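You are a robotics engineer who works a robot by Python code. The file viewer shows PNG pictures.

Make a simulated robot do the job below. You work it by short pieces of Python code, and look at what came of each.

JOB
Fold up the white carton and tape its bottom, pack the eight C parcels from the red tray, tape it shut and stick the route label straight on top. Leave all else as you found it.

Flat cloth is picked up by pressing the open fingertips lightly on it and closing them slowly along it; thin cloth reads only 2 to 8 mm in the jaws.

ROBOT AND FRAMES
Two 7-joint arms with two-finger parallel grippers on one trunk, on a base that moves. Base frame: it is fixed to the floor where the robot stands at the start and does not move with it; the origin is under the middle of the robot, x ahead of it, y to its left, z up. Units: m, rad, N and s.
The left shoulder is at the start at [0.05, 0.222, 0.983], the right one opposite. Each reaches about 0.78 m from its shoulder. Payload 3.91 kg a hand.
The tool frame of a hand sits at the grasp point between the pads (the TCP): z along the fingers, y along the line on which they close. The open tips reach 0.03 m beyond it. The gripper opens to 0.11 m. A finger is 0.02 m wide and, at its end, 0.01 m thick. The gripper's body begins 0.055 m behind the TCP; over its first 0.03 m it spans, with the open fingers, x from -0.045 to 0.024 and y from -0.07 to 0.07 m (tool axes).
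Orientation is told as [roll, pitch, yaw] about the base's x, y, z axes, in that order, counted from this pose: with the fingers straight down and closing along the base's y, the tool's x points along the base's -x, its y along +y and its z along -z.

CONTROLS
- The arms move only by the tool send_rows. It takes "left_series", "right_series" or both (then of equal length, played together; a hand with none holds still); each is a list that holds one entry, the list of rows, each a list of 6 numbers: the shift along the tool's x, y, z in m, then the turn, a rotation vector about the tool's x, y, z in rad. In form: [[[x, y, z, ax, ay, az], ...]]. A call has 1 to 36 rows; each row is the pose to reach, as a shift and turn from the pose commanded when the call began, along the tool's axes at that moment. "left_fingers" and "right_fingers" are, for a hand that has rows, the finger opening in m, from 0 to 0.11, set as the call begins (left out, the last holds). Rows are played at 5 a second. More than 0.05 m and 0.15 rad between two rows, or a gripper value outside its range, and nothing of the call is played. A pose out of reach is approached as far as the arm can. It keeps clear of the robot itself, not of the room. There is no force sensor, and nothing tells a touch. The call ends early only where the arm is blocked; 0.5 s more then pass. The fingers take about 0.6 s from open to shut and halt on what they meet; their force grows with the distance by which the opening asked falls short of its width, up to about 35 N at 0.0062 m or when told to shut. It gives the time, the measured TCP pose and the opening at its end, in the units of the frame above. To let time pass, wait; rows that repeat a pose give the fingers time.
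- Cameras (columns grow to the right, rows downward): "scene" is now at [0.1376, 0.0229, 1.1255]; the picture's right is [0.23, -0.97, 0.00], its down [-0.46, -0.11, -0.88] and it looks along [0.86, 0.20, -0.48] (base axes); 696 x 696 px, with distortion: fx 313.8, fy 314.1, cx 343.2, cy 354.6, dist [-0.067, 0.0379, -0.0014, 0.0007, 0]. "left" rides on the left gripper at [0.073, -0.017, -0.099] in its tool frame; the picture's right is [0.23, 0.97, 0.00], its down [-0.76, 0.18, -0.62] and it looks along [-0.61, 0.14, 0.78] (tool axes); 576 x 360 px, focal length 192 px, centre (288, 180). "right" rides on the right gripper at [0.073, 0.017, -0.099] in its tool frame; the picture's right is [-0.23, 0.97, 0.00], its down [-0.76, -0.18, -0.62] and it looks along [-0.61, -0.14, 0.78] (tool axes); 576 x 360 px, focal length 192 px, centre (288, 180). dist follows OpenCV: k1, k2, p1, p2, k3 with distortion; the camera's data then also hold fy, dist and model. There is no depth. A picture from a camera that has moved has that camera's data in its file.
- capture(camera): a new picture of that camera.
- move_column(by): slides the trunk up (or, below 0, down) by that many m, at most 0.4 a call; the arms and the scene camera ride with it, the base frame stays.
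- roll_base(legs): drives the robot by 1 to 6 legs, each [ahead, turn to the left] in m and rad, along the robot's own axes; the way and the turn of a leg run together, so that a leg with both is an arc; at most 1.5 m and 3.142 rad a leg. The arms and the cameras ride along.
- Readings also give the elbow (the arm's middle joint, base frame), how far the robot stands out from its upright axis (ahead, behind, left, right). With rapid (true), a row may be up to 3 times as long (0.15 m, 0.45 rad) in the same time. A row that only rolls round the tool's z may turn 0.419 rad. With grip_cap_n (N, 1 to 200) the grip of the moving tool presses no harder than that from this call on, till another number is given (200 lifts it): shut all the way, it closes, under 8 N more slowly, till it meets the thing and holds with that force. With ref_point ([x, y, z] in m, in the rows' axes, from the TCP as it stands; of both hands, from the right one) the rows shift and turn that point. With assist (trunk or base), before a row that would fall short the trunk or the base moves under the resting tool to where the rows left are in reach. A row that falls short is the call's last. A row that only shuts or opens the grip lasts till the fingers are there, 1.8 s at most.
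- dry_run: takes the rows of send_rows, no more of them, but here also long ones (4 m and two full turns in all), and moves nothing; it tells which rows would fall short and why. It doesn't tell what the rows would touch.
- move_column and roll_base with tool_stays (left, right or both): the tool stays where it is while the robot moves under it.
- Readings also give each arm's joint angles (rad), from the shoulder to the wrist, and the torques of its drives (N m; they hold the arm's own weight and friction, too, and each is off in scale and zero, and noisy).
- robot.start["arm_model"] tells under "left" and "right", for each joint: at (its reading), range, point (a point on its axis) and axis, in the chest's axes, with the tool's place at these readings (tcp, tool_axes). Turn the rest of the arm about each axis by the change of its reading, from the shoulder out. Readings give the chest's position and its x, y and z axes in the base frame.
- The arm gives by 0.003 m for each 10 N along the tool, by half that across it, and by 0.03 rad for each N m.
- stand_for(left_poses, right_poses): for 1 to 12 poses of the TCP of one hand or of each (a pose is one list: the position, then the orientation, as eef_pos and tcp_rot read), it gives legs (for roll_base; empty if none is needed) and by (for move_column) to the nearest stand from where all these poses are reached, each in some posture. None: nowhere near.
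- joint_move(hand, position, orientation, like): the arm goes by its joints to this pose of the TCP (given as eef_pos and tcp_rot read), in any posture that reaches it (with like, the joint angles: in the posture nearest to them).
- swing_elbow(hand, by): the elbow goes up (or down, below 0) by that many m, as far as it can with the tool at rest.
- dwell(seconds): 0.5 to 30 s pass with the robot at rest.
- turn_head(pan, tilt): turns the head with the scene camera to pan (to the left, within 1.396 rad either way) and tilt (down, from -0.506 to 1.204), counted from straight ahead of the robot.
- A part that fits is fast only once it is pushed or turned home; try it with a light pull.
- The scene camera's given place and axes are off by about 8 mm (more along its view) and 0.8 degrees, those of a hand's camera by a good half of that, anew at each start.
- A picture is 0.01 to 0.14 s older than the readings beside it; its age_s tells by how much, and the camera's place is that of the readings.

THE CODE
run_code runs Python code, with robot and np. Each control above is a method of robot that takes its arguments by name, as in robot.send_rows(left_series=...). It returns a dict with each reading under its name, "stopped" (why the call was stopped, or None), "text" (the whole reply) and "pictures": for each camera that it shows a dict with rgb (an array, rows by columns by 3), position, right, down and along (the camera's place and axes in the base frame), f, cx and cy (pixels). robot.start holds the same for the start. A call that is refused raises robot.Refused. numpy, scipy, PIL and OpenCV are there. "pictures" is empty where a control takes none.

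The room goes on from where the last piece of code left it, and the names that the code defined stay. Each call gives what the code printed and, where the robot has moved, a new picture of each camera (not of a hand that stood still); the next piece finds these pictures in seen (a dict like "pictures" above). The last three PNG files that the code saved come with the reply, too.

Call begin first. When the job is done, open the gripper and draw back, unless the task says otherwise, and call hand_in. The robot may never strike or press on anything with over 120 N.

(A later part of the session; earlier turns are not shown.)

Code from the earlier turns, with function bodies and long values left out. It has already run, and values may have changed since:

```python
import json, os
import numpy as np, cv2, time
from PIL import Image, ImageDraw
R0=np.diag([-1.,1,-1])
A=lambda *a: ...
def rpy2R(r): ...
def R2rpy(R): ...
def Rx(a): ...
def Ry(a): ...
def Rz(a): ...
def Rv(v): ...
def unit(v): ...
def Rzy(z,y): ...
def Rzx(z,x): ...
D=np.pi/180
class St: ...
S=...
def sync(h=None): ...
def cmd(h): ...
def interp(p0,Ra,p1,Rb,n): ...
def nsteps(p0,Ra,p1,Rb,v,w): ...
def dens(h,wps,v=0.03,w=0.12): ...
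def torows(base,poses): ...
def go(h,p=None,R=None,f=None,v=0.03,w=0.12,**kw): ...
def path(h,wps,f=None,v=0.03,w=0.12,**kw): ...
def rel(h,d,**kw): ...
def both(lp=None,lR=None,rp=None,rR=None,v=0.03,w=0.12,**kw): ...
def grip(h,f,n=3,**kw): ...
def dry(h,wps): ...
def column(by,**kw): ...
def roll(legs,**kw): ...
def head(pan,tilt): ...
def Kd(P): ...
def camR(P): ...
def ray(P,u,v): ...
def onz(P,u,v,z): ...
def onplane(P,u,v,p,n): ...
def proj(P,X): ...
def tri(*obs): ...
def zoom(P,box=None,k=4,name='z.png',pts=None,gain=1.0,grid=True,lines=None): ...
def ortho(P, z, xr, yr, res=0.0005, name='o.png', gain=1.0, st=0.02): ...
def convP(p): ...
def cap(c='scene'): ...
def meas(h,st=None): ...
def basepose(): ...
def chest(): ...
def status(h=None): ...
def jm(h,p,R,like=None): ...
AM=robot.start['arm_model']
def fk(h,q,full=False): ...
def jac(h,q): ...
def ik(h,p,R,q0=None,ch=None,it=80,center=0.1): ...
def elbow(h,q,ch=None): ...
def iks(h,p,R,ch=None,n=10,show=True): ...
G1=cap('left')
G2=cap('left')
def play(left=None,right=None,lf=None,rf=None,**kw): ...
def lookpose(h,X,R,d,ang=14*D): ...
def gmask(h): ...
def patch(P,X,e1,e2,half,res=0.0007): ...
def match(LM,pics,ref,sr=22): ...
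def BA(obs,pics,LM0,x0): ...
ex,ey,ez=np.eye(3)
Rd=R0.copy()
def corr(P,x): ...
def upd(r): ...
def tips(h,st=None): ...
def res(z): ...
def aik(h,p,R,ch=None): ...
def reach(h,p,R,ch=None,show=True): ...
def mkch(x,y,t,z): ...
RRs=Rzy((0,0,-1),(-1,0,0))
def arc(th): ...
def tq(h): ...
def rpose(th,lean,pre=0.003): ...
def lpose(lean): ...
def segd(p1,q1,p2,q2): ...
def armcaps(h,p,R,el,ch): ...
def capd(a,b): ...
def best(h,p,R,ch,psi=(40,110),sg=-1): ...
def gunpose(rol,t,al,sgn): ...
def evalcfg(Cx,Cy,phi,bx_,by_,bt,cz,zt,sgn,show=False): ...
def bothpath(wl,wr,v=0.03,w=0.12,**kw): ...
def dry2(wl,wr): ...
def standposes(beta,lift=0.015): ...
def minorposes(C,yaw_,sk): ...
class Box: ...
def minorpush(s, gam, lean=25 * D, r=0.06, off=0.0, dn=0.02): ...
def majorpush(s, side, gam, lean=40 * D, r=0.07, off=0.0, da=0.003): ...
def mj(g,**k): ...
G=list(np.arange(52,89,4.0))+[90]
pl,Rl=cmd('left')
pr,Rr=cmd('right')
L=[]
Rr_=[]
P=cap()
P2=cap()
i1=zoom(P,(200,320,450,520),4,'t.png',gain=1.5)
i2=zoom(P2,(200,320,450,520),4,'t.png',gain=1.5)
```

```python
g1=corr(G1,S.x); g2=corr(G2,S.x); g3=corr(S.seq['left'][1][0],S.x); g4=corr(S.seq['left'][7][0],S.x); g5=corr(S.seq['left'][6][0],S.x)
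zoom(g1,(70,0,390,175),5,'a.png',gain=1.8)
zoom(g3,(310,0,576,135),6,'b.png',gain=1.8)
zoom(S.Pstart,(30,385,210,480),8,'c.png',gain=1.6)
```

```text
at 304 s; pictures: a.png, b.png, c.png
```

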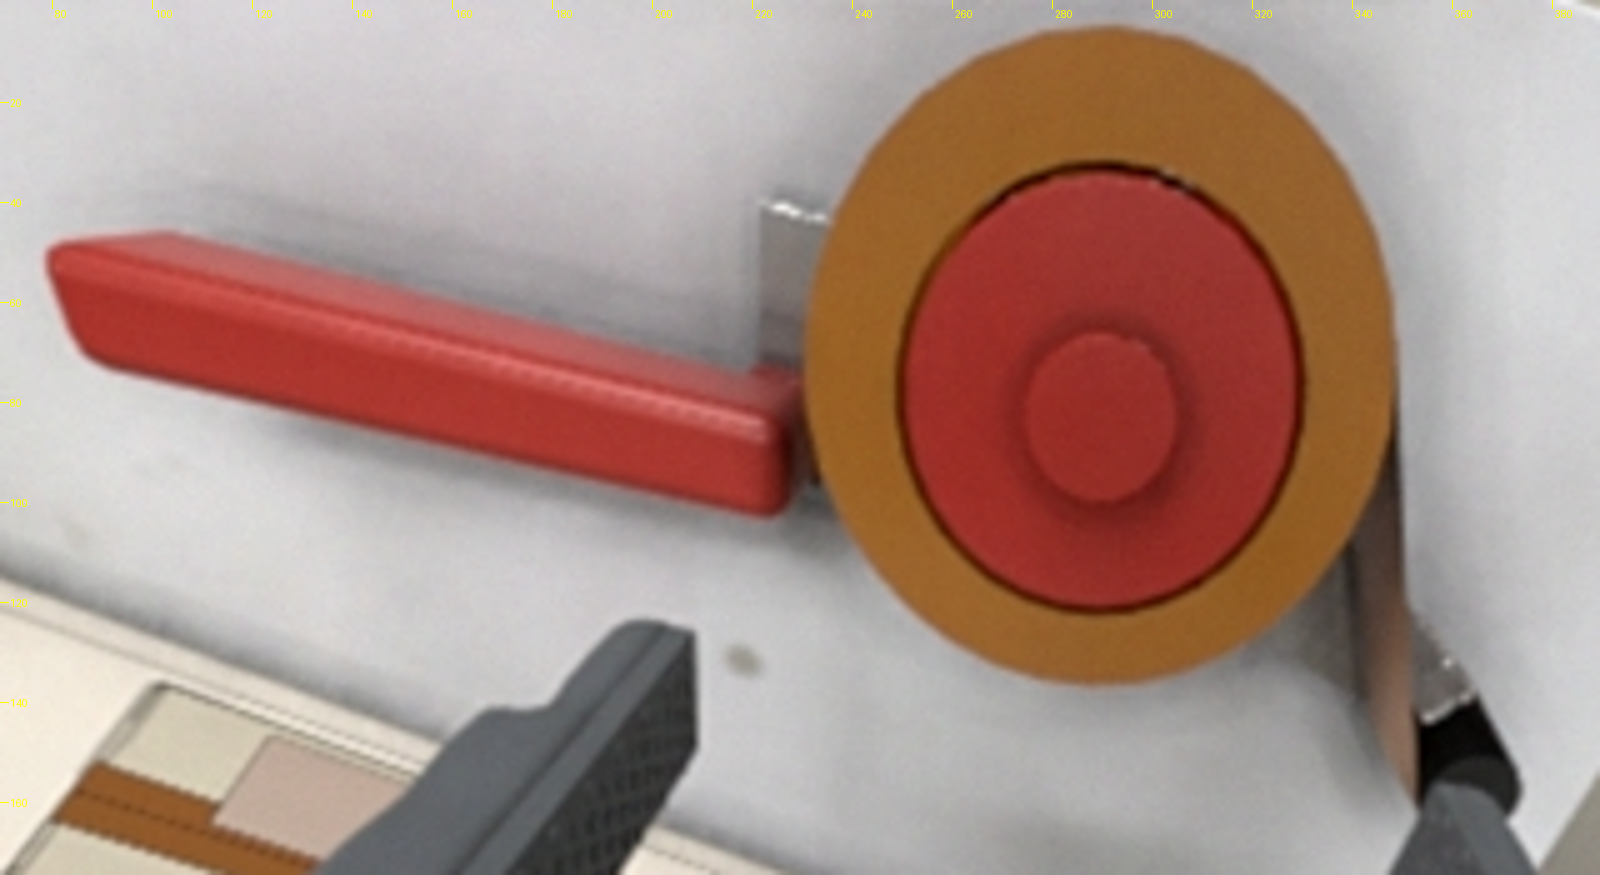

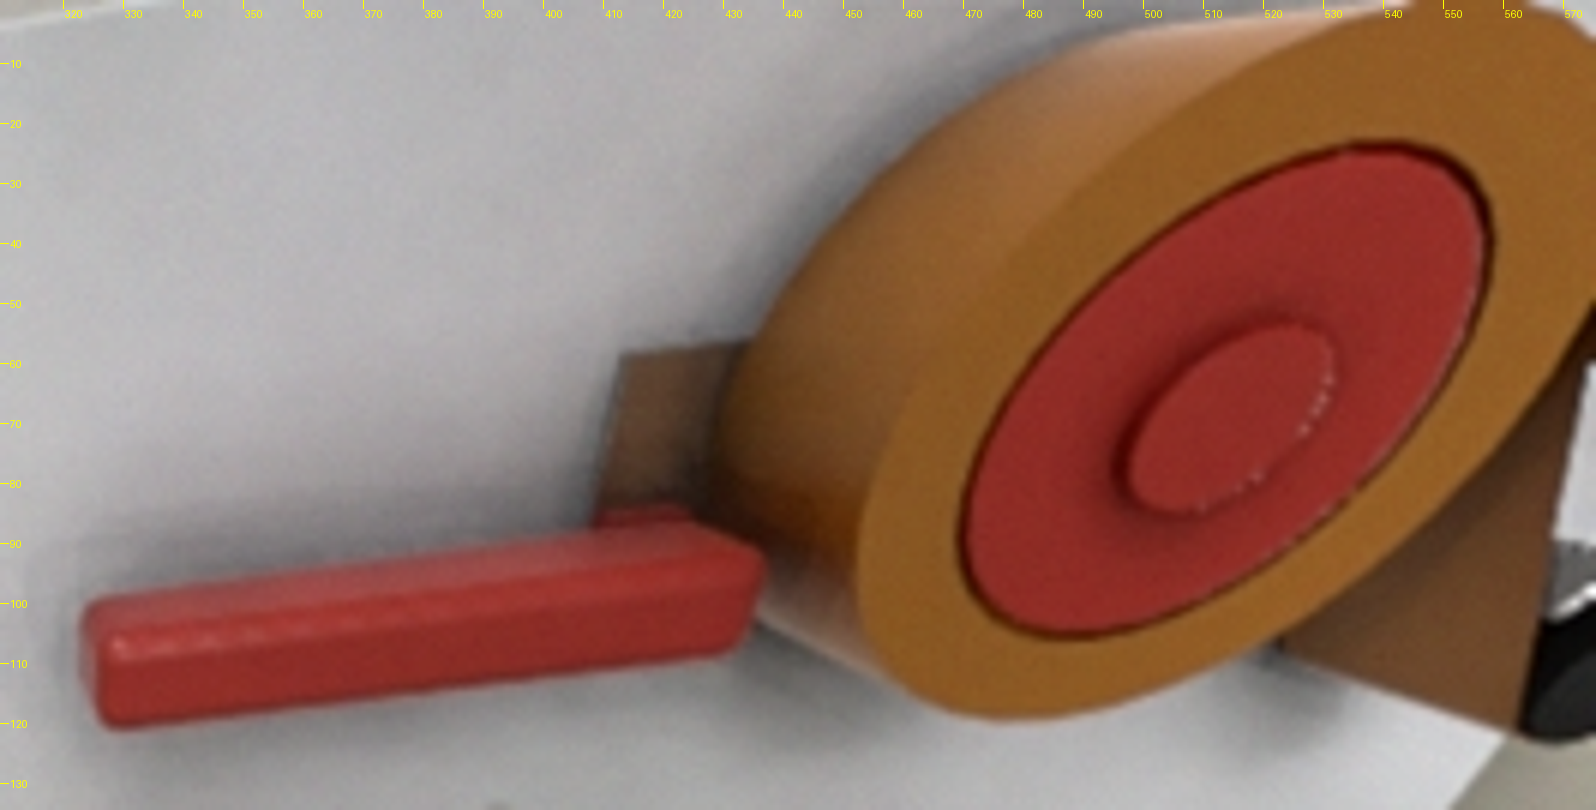

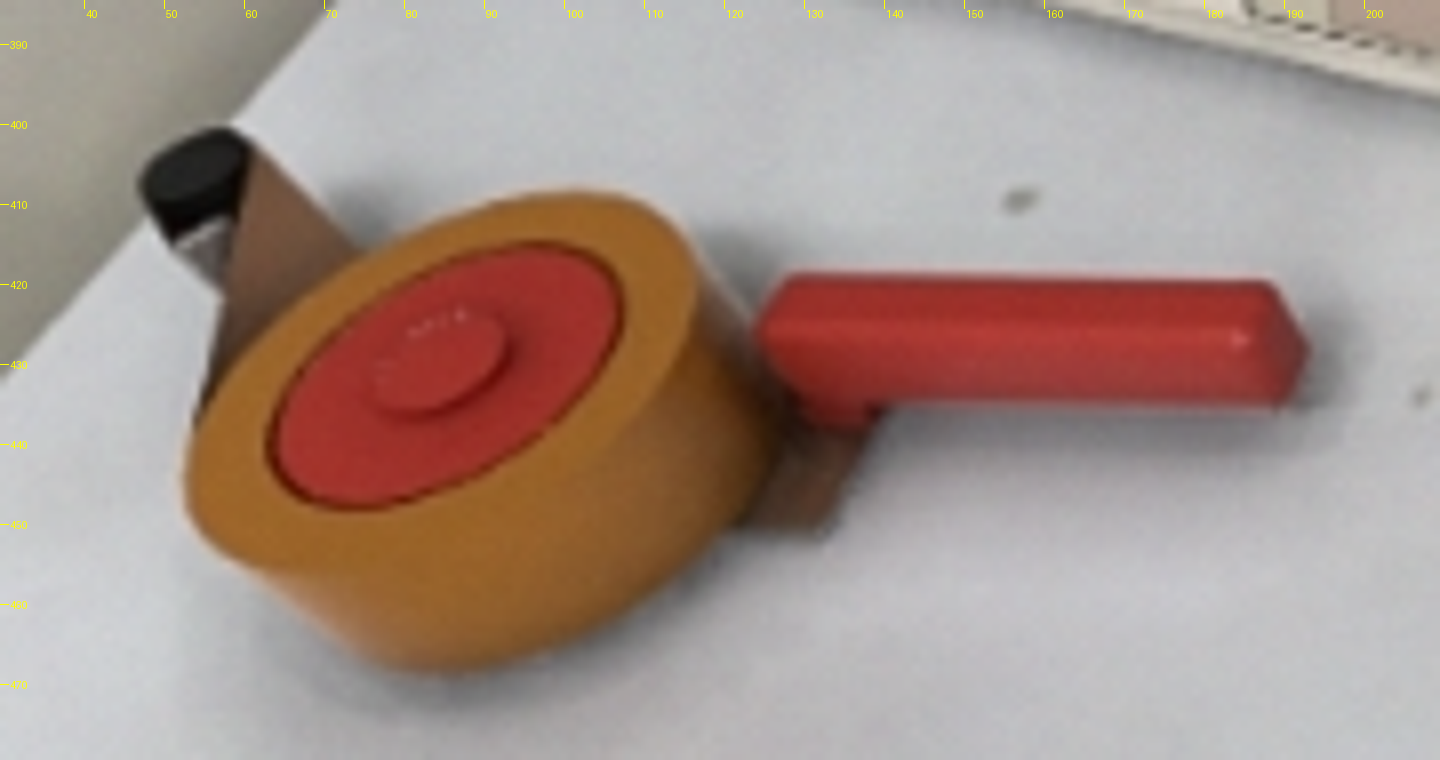

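```python
ps=S.Pstart
print('hub',tri((g1,289.7,82.5),(g3,514,69),(ps,84.3,429.8)))
print('roller top',tri((g2,359.5,125),(ps,54,405.3)))
print('blade tip',tri((g2,360,97),(g1,364.7,138.3),(ps,51.2,415)))
print('blade in',tri((g2,348,104.5),(g1,354.3,143.5),(g3,569,101.5)))
print('handle top end near',tri((g1,81,51),(g3,328,106.5),(ps,184.5,426.5)))
print('handle top end far',tri((g1,89,72),(g3,327,120.5),(ps,188,420)))
print('handle top head near',tri((g1,225,84),(g3,436,93),(ps,125,425)))
print('handle top head far',tri((g1,225,102),(g3,431,107.5),(ps,128,419)))
print('handle bottom end near',tri((g1,104,46.5),(g3,325,99.5),(ps,189,435)))
print('plate',tri((g1,221.5,39.5),(g3,413,58.5),(ps,132.5,451)))
i1=ortho(g2,0.806,(0.63,0.74),(0.42,0.56),res=0.0002,st=0.01,gain=1.8,name='a.png')
ortho(g1,0.795,(0.57,0.74),(0.2,0.56),res=0.00025,st=0.02,gain=1.8,name='b.png')
```

```text
hub (array([0.6431, 0.4182, 0.8076]), [0.2, 0.6, 0.8])
roller top (array([0.7036, 0.5223, 0.804 ]), [0.9, 0.9])
blade tip (array([0.6792, 0.5114, 0.8041]), [1.1, 1.4, 1.4])
blade in (array([0.6865, 0.5028, 0.8063]), [0.5, 0.8, 0.5])
handle top end near (array([0.663 , 0.2325, 0.7929]), [0.8, 1.7, 1.1])
handle top end far (array([0.6804, 0.2318, 0.7914]), [0.7, 1.3, 0.7])
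handle top head near (array([0.6631, 0.3571, 0.7925]), [1.4, 1.3, 2.7])
handle top head far (array([0.6797, 0.358 , 0.7919]), [0.3, 0.7, 0.9])
handle bottom end near (array([0.662 , 0.2329, 0.7651]), [0.3, 0.9, 0.6])
plate (array([0.6308, 0.3432, 0.752 ]), [0.3, 0.9, 0.8])
at 304 s; pictures: a.png, b.png
```

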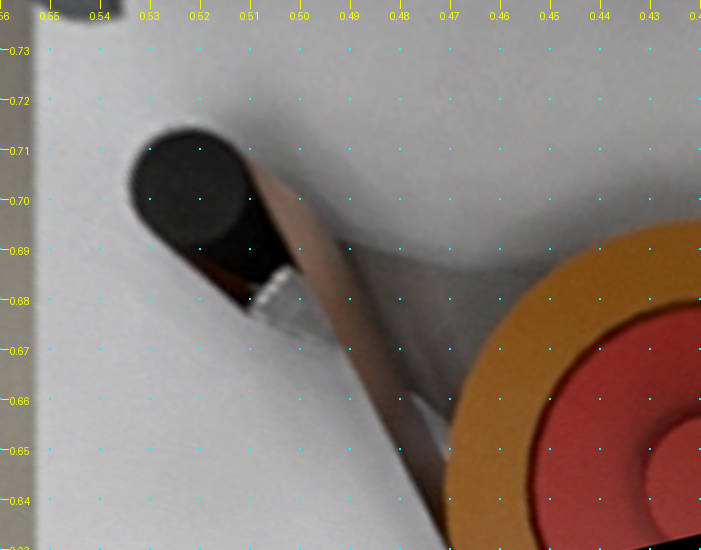

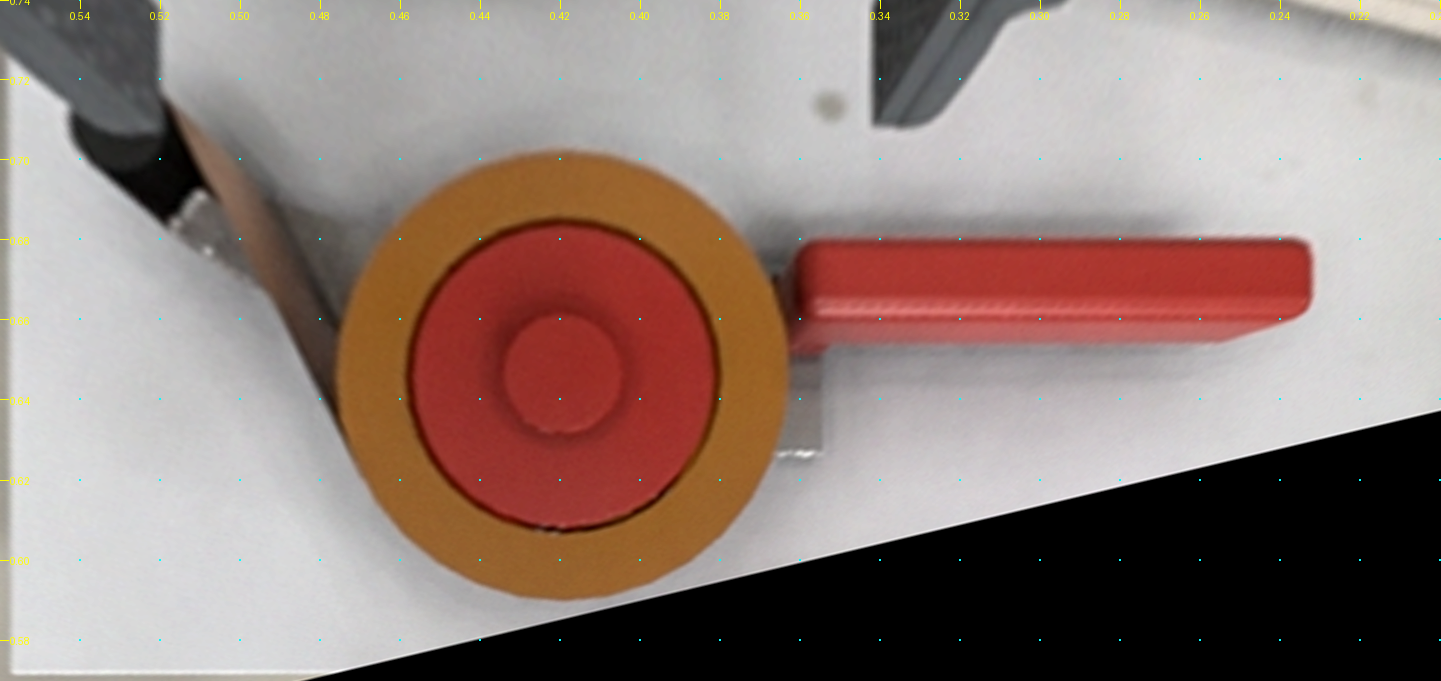

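```python
lib7=r'''
LIM=np.array(AM['left']['range']); _a=A(0.02,0,-0.2976); _b=A(-0.02,0,-0.288); _la,_lb=np.linalg.norm(_a),np.linalg.norm(_b)
PS2=np.array([30,45,60,75,90,105])*D
def cr(a,b): return np.array([a[1]*b[2]-a[2]*b[1],a[2]*b[0]-a[0]*b[2],a[0]*b[1]-a[1]*b[0]])
def ry(a): c,s=np.cos(a),np.sin(a); return np.array([[c,0,s],[0,1,0],[-s,0,c]])
def rz(a): c,s=np.cos(a),np.sin(a); return np.array([[c,-s,0],[s,c,0],[0,0,1]])
def fik(h,p,R,ch,sg=-1):
    cp,cR=ch; s=1 if h=='left' else -1
    p=cR.T@(p-cp); R=cR.T@R; Sh=A(0.05,s*0.2222,0); W=p-0.19*R[:,2]-Sh; d=np.linalg.norm(W); over=max(0,d-0.58); n=W/d; d-=over
    q4=np.arccos((d*d-_la**2-_lb**2)/(2*_la*_lb))+0.1364
    R4=ry(-q4); w=(_a+R4@_b)/d; f0=np.column_stack([w,ey,cr(w,ey)])
    dn=unit(-ez+n*n[2]+1e-6*ex); yv=cr(n,dn); F=np.column_stack([n,yv,cr(n,yv)])@f0.T
    if (F@_a)@dn<0: F=np.column_stack([n,-yv,cr(n,-yv)])@f0.T
    K=np.array([[0,-n[2],n[1]],[n[2],0,-n[0]],[-n[1],n[0],0]]); ps=(PS2*s)[:,None,None]
    Rs=(np.eye(3)+np.sin(ps)*K+(1-np.cos(ps))*(K@K))@F
    q1=-np.arctan2(Rs[:,0,2],Rs[:,2,2]); q2=s*np.arcsin(-Rs[:,1,2]); q3=s*np.arctan2(Rs[:,1,0],Rs[:,1,1])
    Rw=(Rs@R4).transpose(0,2,1)@(R@R0); k=-sg
    q6=-k*np.arccos(np.clip(Rw[:,2,2],-1,1)); q5=s*np.arctan2(k*Rw[:,1,2],k*Rw[:,0,2]); q7=s*np.arctan2(k*Rw[:,2,1],-k*Rw[:,2,0])
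    q=np.c_[q1,q2,q3,np.full(len(q1),q4),q5,q6,q7]; m=np.minimum(q-LIM[:,0],LIM[:,1]-q); m[:,3]=min(LIM[3,1]-q4,q4-0.35-over*20)
    return q,m.min(1),(Rs@_a+Sh)@cR.T+cp,cp+cR@Sh
def sph(a,b,r,n): return np.c_[np.linspace(a,b,n),np.full(n,r)]
HS=np.array([[0,0,-0.19,0.052],[0,0,-0.15,0.042],[0,0,-0.12,0.045],[0,-.045,-.08,0.034],[0,0.045,-.08,0.034],[-.015,0,-.085,0.036],[0.073,0,-0.099,0.032]])
def handsph(p,R,w=0.0):
    f=np.array([[0,s*(w/2+0.006),z,0.012] for s in(-1,1) for z in(-0.04,-0.01,0.02)]); H=np.vstack([HS,f])
    return np.c_[p+H[:,:3]@R.T,H[:,3]]
def armsph(Sh,el,W): return np.vstack([sph((Sh+el)/2,el,0.058,3),sph(el+(W-el)*0.2,el+(W-el)*0.8,0.042,4)])
def sd(a,b): return (np.linalg.norm(a[:,None,:3]-b[None,:,:3],axis=2)-a[:,None,3]-b[None,:,3]).min()
POST=sph(A(0.72,-0.655,0.75),A(0.72,-0.655,1.35),0.03,13)
CARD=np.vstack([sph(A(0.755,0.138,0.75)+k*A(0.095,-0.023,0.27),A(0.86,0.54,0.75)+k*A(0.095,-0.023,0.27),0.008,9) for k in np.linspace(0,1,7)])
def gunframe(t,al): return -np.cos(al)*ez-np.sin(al)*t,np.cos(al)*t-np.sin(al)*ez
def gunsph(rol,t,al):
    h,tg=gunframe(t,al)
    return np.vstack([sph(rol-0.28*h-.033*tg,rol-0.17*h-.033*tg,0.018,4),[np.r_[rol-0.104*h-0.06*tg,0.056]],sph(rol-0.015*tg,rol-0.05*h-0.02*tg,0.03,2)])
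'''
open('lib7.py','w').write(lib7); exec(lib7)
q,m,el,Sh=fik('left',*meas('left'),chest()); print(q[2],m,S.last['left_joint angles'])
q,m,el,Sh=fik('right',*meas('right'),chest()); print(q[2],m,S.last['right_joint angles'])
def gtcp(rol,t,al,g,tau,sgn):
    h,tg=gunframe(t,al); n=cr(h,tg); z=np.cos(tau)*n+np.sin(tau)*h; x=sgn*(np.cos(tau)*h-np.sin(tau)*n)
    return rol-g*h-0.033*tg,np.column_stack([x,cr(z,x),z])
def hold1(Cc,t,n,a1,yw,ln):
    y=np.cos(yw)*t+np.sin(yw)*n; x0=cr(y,-ez); z=-np.cos(ln)*ez+np.sin(ln)*x0   # ln>0: camera on top
    w=min(0.11,max(0.02,0.045/max(abs(np.sin(yw)),1e-3)-0.01))
    return Cc+a1*t-0.03*z,np.column_stack([cr(y,z),y,z]),w
names='Cy phi bx by psi cz g tau a1 yw ln'.split()
def score(v,sgn,zt=0.945,keys=None,show=False):
    Cy,phi,bx_,by_,ps_,cz,g,tau,a1,yw,ln=v
    Cc=A(0.575+0.131*abs(np.sin(phi))+0.091*np.cos(phi),Cy,zt); ch=mkch(bx_,by_,ps_,cz); t=A(np.sin(phi),np.cos(phi),0); n=A(t[1],-t[0],0)
    if abs(np.sin(yw))<0.3: return -0.2
    pr_,Rr,w=hold1(Cc,t,n,a1,yw,ln); q2,m2,el2,Sh2=fik('right',pr_,Rr,ch); hr=handsph(pr_,Rr,w)
    ar=[np.vstack([hr,armsph(Sh2,e,hr[0,:3])]) for e in el2]; base=np.array([min(m/6,sd(a,POST)) for m,a in zip(m2,ar)])
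    out=np.zeros((0,len(PS2))); sc=1
    for i,(a,z,al) in enumerate(keys or [(-0.143,-0.045,8),(-0.135,0.012,8),(-0.085,0.012,8),(0.0,0.012,35),(0.13,0.012,55),(0.143,-0.05,55)]):
        rol=Cc+a*t+z*ez; p,R=gtcp(rol,t,al*D,g,tau,sgn); q,m,el,Sh=fik('left',p,R,ch); hl=np.vstack([handsph(p,R,0.02),gunsph(rol,t,al*D)])
        k=2+np.argmax(np.minimum(m[2:5],0.3)+A(0,0.01,0.005)); al_=np.vstack([hl,armsph(Sh,el[k],hl[0,:3])]); s1=min(m[k]/6,sd(al_,CARD),(abs(q[k,5])-0.1)/4)
        sc=min(sc,s1)
        if i<3: base=np.minimum(base,[sd(al_,a_) for a_ in ar])
        if show: print(i,np.round(q[k],2),round(m[k],2),round(sd(al_,CARD),3),np.round([sd(al_,a_) for a_ in ar],3))
    if show: print('R',np.round(q2[base.argmax()],2),np.round(m2,2),np.round(base,3))
    return min(sc,base[1:5].max())
from scipy.optimize import differential_evolution as DE
bnds=[(-0.33,-0.05),(0,1.3),(0.1,0.37),(-0.42,-0.02),(-0.4,0.7),(1.05,1.235),(0.195,0.25),(-0.3,0.45),(-0.04,0.1),(-np.pi,np.pi),(-0.7,1.1)]
t0=time.time(); 
for k in range(20): score([ (a+b)/2+0.1*(i==9)*10 for i,(a,b) in enumerate(bnds)],-1)
print((time.time()-t0)/20, os.cpu_count())
```

```text
[ 0.9311  0.8827 -0.6883  1.8611  1.7654 -1.5028 -0.7385] [0.0803 0.293  0.5044 0.6522 0.6522 0.4832] [0.941, 0.899, -0.712, 1.866, 1.777, -1.482, -0.744]
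[ 1.1834  0.5998 -0.9197  1.4801  1.7051 -1.4618 -0.799 ] [0.1897 0.3665 0.5453 0.7195 0.7369 0.4816] [1.155, 0.581, -0.878, 1.478, 1.676, -1.485, -0.798]
0.007702875137329102 2
at 304 s; pictures: none, as the robot has not moved
```

```python
def runDE(f,bnds,T=70,seed=0,pop=6):
    t0=time.time()
    return DE(lambda v:-f(v),bnds,popsize=pop,seed=seed,tol=1e-6,polish=False,maxiter=10000,callback=lambda *a,**k: time.time()-t0>T)
for sgn in (-1,1):
    r=runDE(lambda v:score(v,sgn),bnds,T=70); print(sgn,-r.fun,r.nfev,dict(zip(names,np.round(r.x,3).tolist()))); score(r.x,sgn,show=True)
```

```text
-1 0.05847414701688967 15642 {'Cy': -0.164, 'phi': 0.234, 'bx': 0.299, 'by': -0.353, 'psi': 0.699, 'cz': 1.235, 'g': 0.247, 'tau': -0.209, 'a1': 0.081, 'yw': 0.38, 'ln': 0.673}
0 [ 1.16  0.03 -1.77  2.08 -0.67 -1.18 -1.37] 0.43 0.393 [-0.039  0.001  0.039  0.057  0.06   0.063]
1 [ 1.24  0.04 -1.62  2.15 -0.48 -1.19 -1.49] 0.36 0.393 [-0.032 -0.006  0.017  0.038  0.059  0.059]
2 [ 1.23  0.2  -1.57  2.16 -0.48 -1.03 -1.46] 0.35 0.374 [-0.017  0.004  0.024  0.042  0.058  0.059]
3 [ 1.15  0.57 -1.38  1.91 -0.57 -0.49 -0.78] 0.61 0.22 [-0.024 -0.024 -0.024 -0.024 -0.024 -0.024]
4 [ 1.31  0.56 -1.58  1.19 -2.04 -0.35  1.28] 0.82 0.095 [-0.006 -0.006 -0.006 -0.006 -0.006 -0.006]
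5 [ 1.2   0.47 -1.58  0.98 -2.23 -0.49  1.42] 0.63 0.059 [0.007 0.007 0.007 0.007 0.007 0.007]
R [ 1.52  0.56 -1.9   1.31  2.34 -0.99  1.73] [0.26 0.41 0.57 0.73 0.78 0.52] [-0.039 -0.006  0.017  0.038  0.058  0.059]
1 0.05296374808393462 15642 {'Cy': -0.261, 'phi': 0.383, 'bx': 0.319, 'by': -0.393, 'psi': 0.698, 'cz': 1.235, 'g': 0.195, 'tau': 0.271, 'a1': 0.05, 'yw': -0.306, 'ln': 0.388}
0 [ 1.21 -0.04 -1.71  2.15 -0.02 -1.13  1.47] 0.36 0.378 [-0.04   0.003  0.031  0.056  0.059  0.061]
1 [ 1.29 -0.05 -1.55  2.2   0.18 -1.18  1.38] 0.32 0.377 [-0.06  -0.029  0.003  0.034  0.053  0.056]
2 [ 1.29  0.11 -1.5   2.19  0.24 -1.03  1.31] 0.33 0.392 [-0.023  0.007  0.033  0.047  0.053  0.053]
3 [ 1.24  0.47 -1.37  1.85  1.04 -0.35  0.88] 0.67 0.254 [-0.047 -0.047 -0.047 -0.047 -0.047 -0.047]
4 [ 1.13  0.3  -1.05  0.96  2.32 -0.79 -0.37] 0.55 0.08 [-0.026 -0.026 -0.026 -0.026 -0.026 -0.026]
5 [ 1.1   0.2  -1.07  0.7   2.45 -0.88 -0.62] 0.35 0.053 [0.01 0.01 0.01 0.01 0.01 0.01]
R [ 1.61  0.64 -1.92  1.55  2.02 -1.24  1.54] [-0.12  0.05  0.23  0.41  0.6   0.65] [-0.06  -0.029  0.003  0.034  0.053  0.053]
at 304 s; pictures: none, as the robot has not moved
```

```python
b2=[(0.1,0.37),(-0.5,-0.1),(0.2,0.95),(1.1,1.235),(0.195,0.215),(-0.04,0.09),(-np.pi,np.pi),(-0.7,1.0)]
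full=lambda u,phi=0.0:[-0.148,phi,u[0],u[1],u[2],u[3],u[4],0.0,u[5],u[6],u[7]]
for sgn in (-1,1):
    r=runDE(lambda u:score(full(u),sgn),b2,T=60,pop=8); print(sgn,-r.fun,r.nfev,dict(zip(names,np.round(full(r.x),3).tolist()))); score(full(r.x),sgn,show=True)
```

```text
-1 0.032656183849508476 11648 {'Cy': -0.148, 'phi': 0.0, 'bx': 0.309, 'by': -0.292, 'psi': 0.603, 'cz': 1.235, 'g': 0.195, 'tau': 0.0, 'a1': 0.073, 'yw': 0.614, 'ln': 0.846}
0 [ 0.92 -0.18 -1.77  1.96 -0.61 -1.55 -1.62] 0.22 0.344 [-0.06  -0.021  0.015  0.034  0.048  0.058]
1 [ 0.99 -0.21 -1.63  2.06 -0.5  -1.6  -1.74] 0.2 0.337 [-0.036 -0.025 -0.007  0.013  0.033  0.036]
2 [ 1.22 -0.05 -1.7   2.17 -0.36 -1.62 -1.54] 0.34 0.334 [-0.028 -0.009  0.008  0.021  0.033  0.033]
3 [ 1.09  0.63 -1.52  2.32 -0.4  -1.05 -1.06] 0.2 0.236 [-0.035 -0.035 -0.035 -0.035 -0.035 -0.035]
4 [ 0.73  0.98 -1.03  1.99 -0.5  -0.29 -0.59] 0.52 0.143 [-0.003 -0.003 -0.003 -0.003 -0.003 -0.003]
5 [ 0.61  0.92 -1.03  1.83 -1.17 -0.23 -0.01] 0.68 0.122 [0.02 0.02 0.02 0.02 0.02 0.02]
R [ 1.49  0.62 -1.93  1.53  2.47 -0.87  1.62] [0.3  0.48 0.66 0.84 0.67 0.39] [-0.06  -0.025 -0.007  0.013  0.033  0.033]
1 0.05470666896146755 11904 {'Cy': -0.148, 'phi': 0.0, 'bx': 0.324, 'by': -0.397, 'psi': 0.949, 'cz': 1.207, 'g': 0.213, 'tau': 0.0, 'a1': 0.09, 'yw': 0.545, 'ln': 0.755}
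0 [ 1.2  -0.07 -1.72  2.11 -0.35 -1.24  1.62] 0.33 0.415 [-0.033  0.002  0.032  0.057  0.066  0.072]
1 [ 1.29 -0.07 -1.56  2.16 -0.16 -1.27  1.52] 0.33 0.41 [-0.023 -0.006  0.014  0.035  0.055  0.058]
2 [ 1.29  0.09 -1.52  2.18 -0.13 -1.12  1.51] 0.33 0.364 [-0.007  0.011  0.03   0.044  0.055  0.055]
3 [ 1.21  0.53 -1.37  1.98 -0.01 -0.47  1.88] 0.53 0.236 [-0.024 -0.024 -0.024 -0.024 -0.024 -0.024]
4 [ 1.02  0.5  -0.99  1.33  2.16 -0.33 -0.15] 0.71 0.143 [-0.008 -0.008 -0.008 -0.008 -0.008 -0.008]
5 [ 0.95  0.44 -1.    1.16  2.53 -0.39 -0.61] 0.33 0.122 [0.012 0.012 0.012 0.012 0.012 0.012]
R [ 1.58  0.74 -1.92  1.54  2.36 -0.84  1.87] [0.31 0.49 0.67 0.85 0.78 0.5 ] [-0.033 -0.006  0.014  0.035  0.055  0.055]
at 304 s; pictures: none, as the robot has not moved
```

```python
b3=[(-0.26,-0.10),(0,0.8),(0.15,0.35),(-0.38,-0.1),(0.1,0.75),(1.15,1.235),(0.195,0.21),(0.0,0.04),(-np.pi,np.pi),(-0.7,0.9)]
full3=lambda u:[u[0],u[1],u[2],u[3],u[4],u[5],u[6],0.0,u[7],u[8],u[9]]
RES={}
for sgn in (-1,1):
    r=runDE(lambda u:score(full3(u),sgn),b3,T=80,pop=6,seed=3); RES[sgn]=full3(r.x); print(sgn,-r.fun,r.nfev,dict(zip(names,np.round(full3(r.x),3).tolist()))); score(full3(r.x),sgn,show=True)
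```

```text
-1 0.04852651209209171 18240 {'Cy': -0.131, 'phi': 0.255, 'bx': 0.328, 'by': -0.297, 'psi': 0.75, 'cz': 1.235, 'g': 0.195, 'tau': 0.0, 'a1': 0.033, 'yw': -0.446, 'ln': 0.427}
0 [ 1.14 -0.04 -1.87  2.12 -0.51 -1.22 -1.44] 0.36 0.363 [-0.045  0.001  0.028  0.051  0.061  0.062]
1 [ 1.22 -0.04 -1.71  2.21 -0.32 -1.25 -1.55] 0.31 0.363 [-0.06  -0.03   0.001  0.031  0.049  0.058]
2 [ 1.21  0.13 -1.65  2.22 -0.3  -1.08 -1.56] 0.29 0.343 [-0.026  0.004  0.03   0.044  0.049  0.049]
3 [ 1.13  0.54 -1.44  2.   -0.24 -0.42 -1.12] 0.51 0.199 [-0.062 -0.062 -0.062 -0.062 -0.062 -0.062]
4 [ 1.3   0.57 -1.6   1.35 -2.49 -0.3   1.67] 0.37 0.072 [-0.005 -0.005 -0.005 -0.005 -0.005 -0.005]
5 [ 1.19  0.49 -1.61  1.15 -2.56 -0.44  1.66] 0.31 0.049 [0.021 0.021 0.021 0.021 0.021 0.021]
R [ 1.6   0.58 -1.92  1.53  2.06 -1.31  1.37] [-0.18 -0.01  0.17  0.35  0.53  0.65] [-0.06  -0.03   0.001  0.031  0.049  0.049]
1 0.04951044020812393 18000 {'Cy': -0.254, 'phi': 0.422, 'bx': 0.324, 'by': -0.356, 'psi': 0.604, 'cz': 1.235, 'g': 0.195, 'tau': 0.0, 'a1': 0.036, 'yw': -0.427, 'ln': 0.415}
0 [ 1.14 -0.06 -1.87  2.12 -0.5  -1.21  1.7 ] 0.34 0.339 [-0.043  0.001  0.027  0.052  0.057  0.059]
1 [ 1.22 -0.05 -1.71  2.2  -0.32 -1.24  1.59] 0.31 0.335 [-0.062 -0.031  0.001  0.032  0.05   0.055]
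2 [ 1.21  0.12 -1.66  2.22 -0.3  -1.07  1.58] 0.3 0.349 [-0.024  0.006  0.032  0.046  0.05   0.05 ]
3 [ 1.14  0.52 -1.45  1.99 -0.24 -0.42  2.02] 0.52 0.249 [-0.059 -0.059 -0.059 -0.059 -0.059 -0.059]
4 [ 1.3   0.54 -1.61  1.34 -2.5  -0.3  -1.46] 0.36 0.076 [-0.01 -0.01 -0.01 -0.01 -0.01 -0.01]
5 [ 1.19  0.46 -1.62  1.14 -2.56 -0.45 -1.47] 0.3 0.05 [0.019 0.019 0.019 0.019 0.019 0.019]
R [ 1.61  0.61 -1.92  1.56  2.04 -1.28  1.41] [-0.18 -0.01  0.18  0.36  0.55  0.65] [-0.062 -0.031  0.001  0.032  0.05   0.05 ]
at 304 s; pictures: none, as the robot has not moved
```

```python
go('left',(0.58,0.12,1.02),Rd,v=0.04,f=0.06)
go('right',(0.62,-0.40,1.04),Rd,v=0.04)
Rl=Rz(170*D)@Rd
go('right',(0.50,-0.50,0.98),Rz(90*D)@Rd,v=0.04); status('right')
P=cap('right'); ortho(P,0.08,(-0.2,0.8),(-0.75,0.25),res=0.001,st=0.1,name='a.png',gain=1.8)
```

```text
right p [ 0.4988 -0.4999  0.9798] z [-0.  0. -1.] y [-1.   -0.01  0.  ] w 0.0003 err mm [-1.2  0.1 -0.2] deg [0.1 0.1 0.3] 
   q [1.138, 1.496, -1.216, 2.346, 1.497, -1.536, -0.733] elb [ 0.292 -0.703  1.18 ] tq [7.13, 3.58, 3.18, 0.18, -0.02, 0.05, 0.1]
t 313.9 base [ 0.2031 -0.1809 -0.004 ] chest z 1.1915
at 314 s; pictures: scene, right, left, a.png
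```

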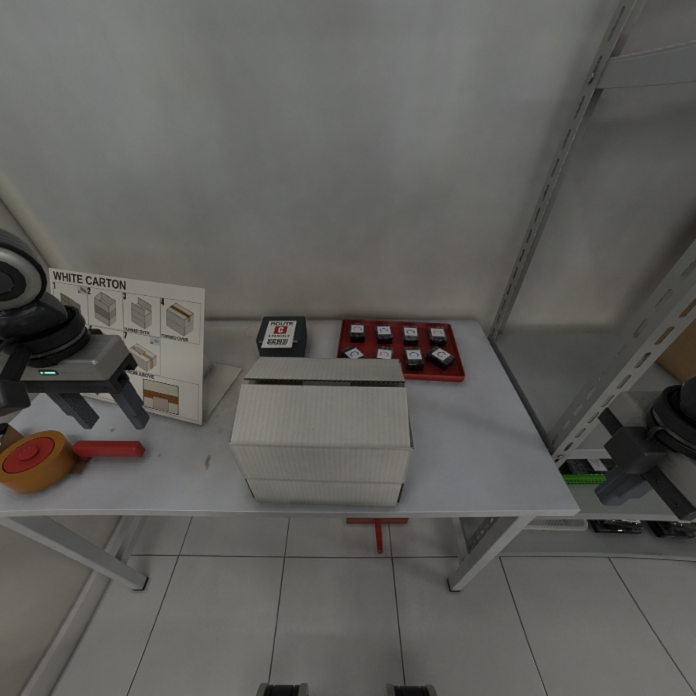

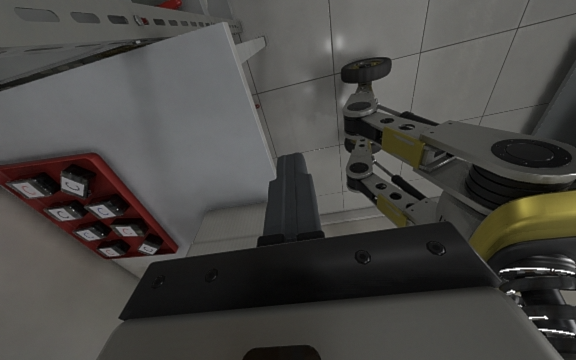

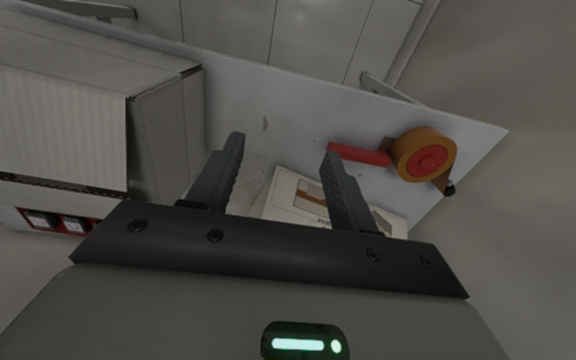

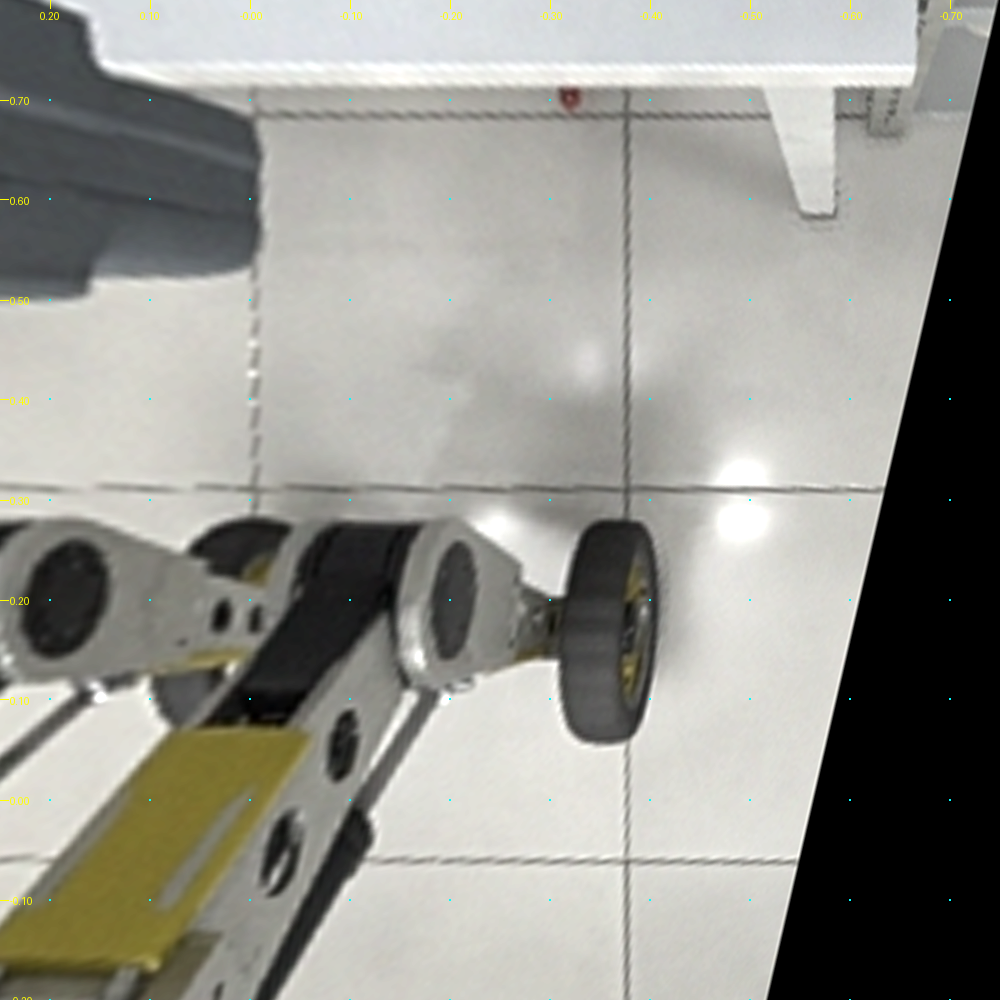

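```python
Pb1=P
go('right',(0.42,-0.58,0.90),Rx(15*D)@Rz(90*D)@Rd,v=0.04); Pb2=cap('right')
i1=zoom(Pb1,(320,40,576,300),3,'t1.png',gain=1.8); i2=zoom(Pb2,(320,0,576,260),3,'t1.png',gain=1.8)
Image.fromarray(np.hstack([np.array(i1),np.array(i2)])).save('t1.png')
```

```text
at 315 s; pictures: scene, right, t1.png
```

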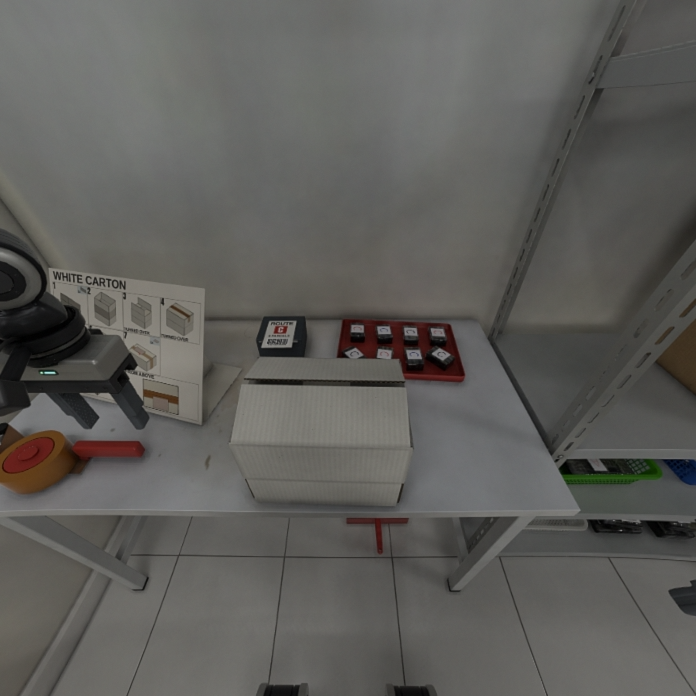

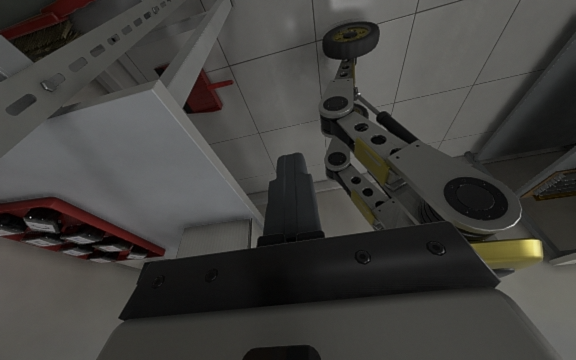

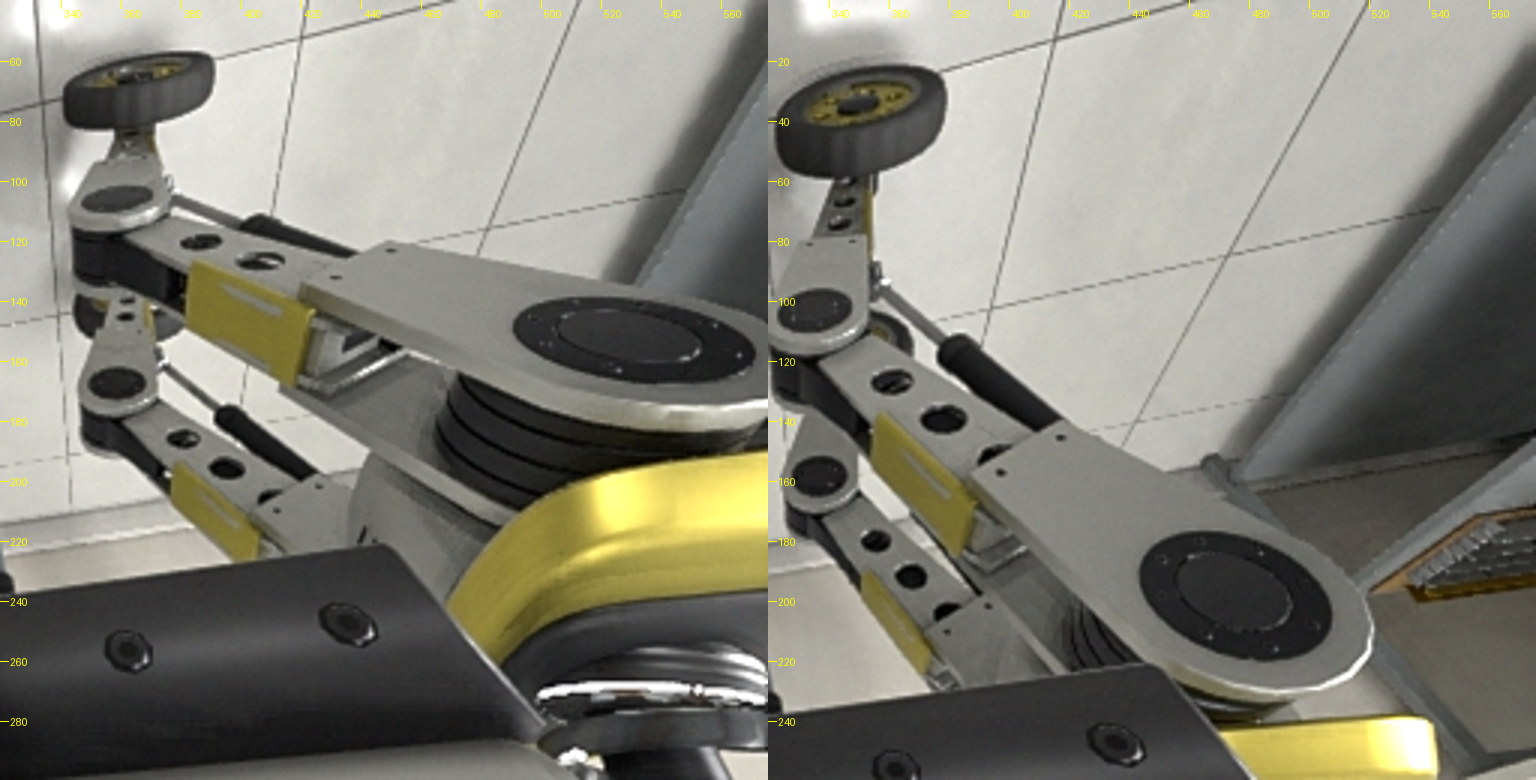

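```python
b_=basepose()
for n_,a,b in [('hip',(529.5,151),(475,196)),('knee',(358.5,105.5),(335,103)),('wheel',(364,64),(349,34)),('screw',(450,123),(417,145))]:
    X,e=tri((Pb1,*a),(Pb2,*b)); print(n_,X-A(b_[0],b_[1],0),e)
go('right',(0.50,-0.45,1.0),Rd,v=0.04)
for v in ([-0.148,0,0.30,-0.38,0.95,1.235,0.195,0,0.04,-0.43,0.42],[-0.148,0,0.31,-0.37,1.0,1.235,0.195,0,0.04,-0.43,0.42],[-0.10,0,0.32,-0.34,1.0,1.235,0.195,0,0.035,-0.43,0.42]):
    for zt,cz in((0.945,1.235),(0.857,1.16)):
        v[5]=cz; print(v,zt,score(v,-1,zt)); 
score(v[:5]+[1.235]+v[6:],-1,show=True)
```

```text
hip [-0.0551 -0.1712  0.816 ] [1.0, 1.0]
knee [ 0.1048 -0.1693  0.4643] [0.7, 0.7]
wheel [-0.0164 -0.2125  0.1188] [0.2, 0.2]
screw [-0.0238 -0.17    0.6817] [1.2, 1.2]
[-0.148, 0, 0.3, -0.38, 0.95, 1.235, 0.195, 0, 0.04, -0.43, 0.42] 0.945 0.018847729356606314
[-0.148, 0, 0.3, -0.38, 0.95, 1.16, 0.195, 0, 0.04, -0.43, 0.42] 0.857 0.022940481531529118
[-0.148, 0, 0.31, -0.37, 1.0, 1.235, 0.195, 0, 0.04, -0.43, 0.42] 0.945 0.021799419994283913
[-0.148, 0, 0.31, -0.37, 1.0, 1.16, 0.195, 0, 0.04, -0.43, 0.42] 0.857 0.025771019618917333
[-0.1, 0, 0.32, -0.34, 1.0, 1.235, 0.195, 0, 0.035, -0.43, 0.42] 0.945 0.0333894878513084
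[-0.1, 0, 0.32, -0.34, 1.0, 1.16, 0.195, 0, 0.035, -0.43, 0.42] 0.857 0.03660612211870253
0 [ 0.92 -0.09 -1.72  1.99 -0.52 -1.08 -1.65] 0.31 0.37 [-0.066 -0.018  0.015  0.039  0.047  0.051]
1 [ 1.   -0.11 -1.58  2.08 -0.34 -1.14 -1.78] 0.29 0.366 [-0.07  -0.045 -0.015  0.017  0.033  0.041]
2 [ 1.22  0.03 -1.64  2.1  -0.29 -1.07 -1.55] 0.41 0.32 [-0.044 -0.015  0.016  0.034  0.039  0.044]
3 [ 1.16  0.43 -1.47  1.92 -0.26 -0.46 -1.09] 0.59 0.208 [-0.06 -0.06 -0.06 -0.06 -0.06 -0.06]
4 [ 1.31  0.48 -1.62  1.3  -2.35 -0.27  1.55] 0.51 0.129 [-0.009 -0.009 -0.009 -0.009 -0.009 -0.009]
5 [ 1.2   0.4  -1.63  1.1  -2.47 -0.42  1.59] 0.4 0.108 [0.02 0.02 0.02 0.02 0.02 0.02]
R [ 1.6   0.64 -1.92  1.51  2.05 -1.33  1.31] [-0.2  -0.03  0.14  0.33  0.5   0.65] [-0.07  -0.045 -0.015  0.017  0.033  0.041]
at 319 s; pictures: scene, right
```

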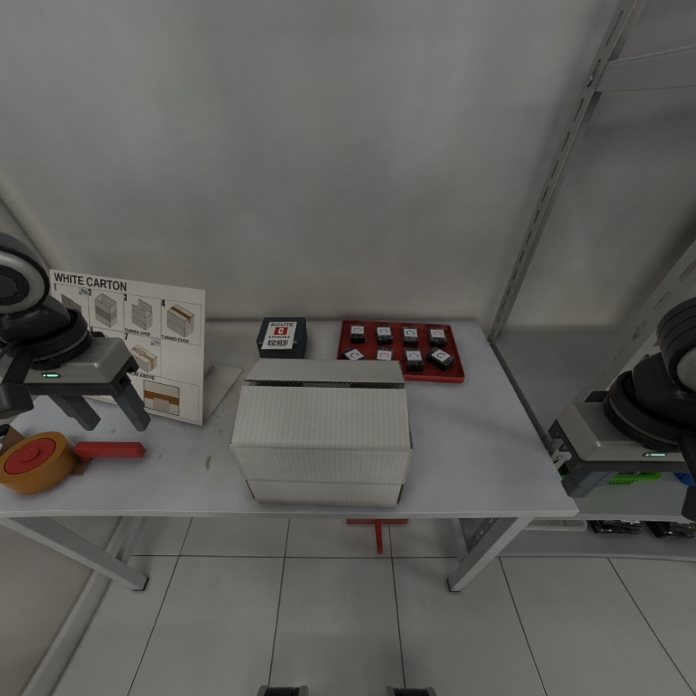

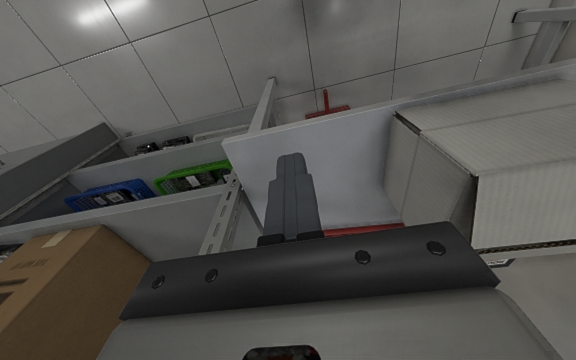

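```python
b2=[(0.25,0.355),(-0.42,-0.25),(0.7,1.05),(1.17,1.235),(0.19,0.195),(0.0,0.05),(-np.pi,np.pi),(-0.7,0.9)]
r=runDE(lambda u:score(full(u),-1),b2,T=50,pop=6); VB=full(r.x); print(-r.fun,dict(zip(names,np.round(VB,3).tolist()))); score(VB,-1,show=True)
gp=A(0.671,0.329,0.785)
reach('left',gp,RRs)
if 'every' in dry('left',[(gp+ez*0.09,RRs),(gp,RRs)])['text']:
    go('left',gp+ez*0.09,RRs,f=0.055,v=0.035); P=cap('left')
    ortho(P,0.794,(0.62,0.73),(0.2,0.40),res=0.0002,st=0.01,gain=1.8,name='a.png'); status('left')
```

```text
0.05088033221861315 {'Cy': -0.148, 'phi': 0.0, 'bx': 0.353, 'by': -0.401, 'psi': 1.036, 'cz': 1.235, 'g': 0.19, 'tau': 0.0, 'a1': 0.031, 'yw': 2.662, 'ln': -0.419}
0 [ 1.13 -0.06 -1.88  2.1  -0.52 -1.2  -1.43] 0.34 0.415 [-0.044 -0.     0.028  0.054  0.057  0.059]
1 [ 1.21 -0.06 -1.73  2.19 -0.33 -1.22 -1.54] 0.32 0.41 [-0.062 -0.031  0.001  0.032  0.051  0.055]
2 [ 1.21  0.11 -1.67  2.2  -0.31 -1.06 -1.55] 0.31 0.364 [-0.024  0.005  0.031  0.045  0.051  0.051]
3 [ 1.14  0.5  -1.46  1.98 -0.26 -0.41 -1.1 ] 0.53 0.236 [-0.041 -0.041 -0.041 -0.041 -0.041 -0.041]
4 [ 1.3   0.52 -1.62  1.33 -2.49 -0.3   1.66] 0.37 0.143 [-0.001 -0.001 -0.001 -0.001 -0.001 -0.001]
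5 [ 1.19  0.44 -1.62  1.13 -2.56 -0.45  1.66] 0.31 0.122 [0.022 0.022 0.022 0.022 0.022 0.022]
R [ 1.61  0.62 -1.92  1.57  2.04 -1.3  -1.77] [-0.2  -0.03  0.16  0.35  0.53  0.64] [-0.062 -0.031  0.001  0.032  0.051  0.051]
   left [ 0.67  0.8  -0.51  0.82  0.94 -1.39  1.33] m 0.62 psi 59 ok (-138, 144, 288) elb [0.4  0.25 1.04]
   left [ 0.67  0.8  -0.51  0.82 -2.2   1.39 -1.82] m 0.62 psi 59 ok (-138, 144, 246) elb [0.4  0.25 1.04]
every row is in reach
left p [0.6696 0.329  0.8762] z [-0. -0. -1.] y [-1. -0.  0.] w 0.0549 err mm [-1.4  0.   1.2] deg [-0.1  0.3  0.2] 
   q [0.874, 1.045, -0.876, 1.065, 1.251, -1.478, 1.494] elb [0.386 0.288 1.101] tq [9.72, 6.64, 5.29, 1.73, 0.08, 0.11, 0.13]
t 322.0 base [ 0.2031 -0.1809 -0.004 ] chest z 1.1958
at 322 s; pictures: scene, left, a.png
```

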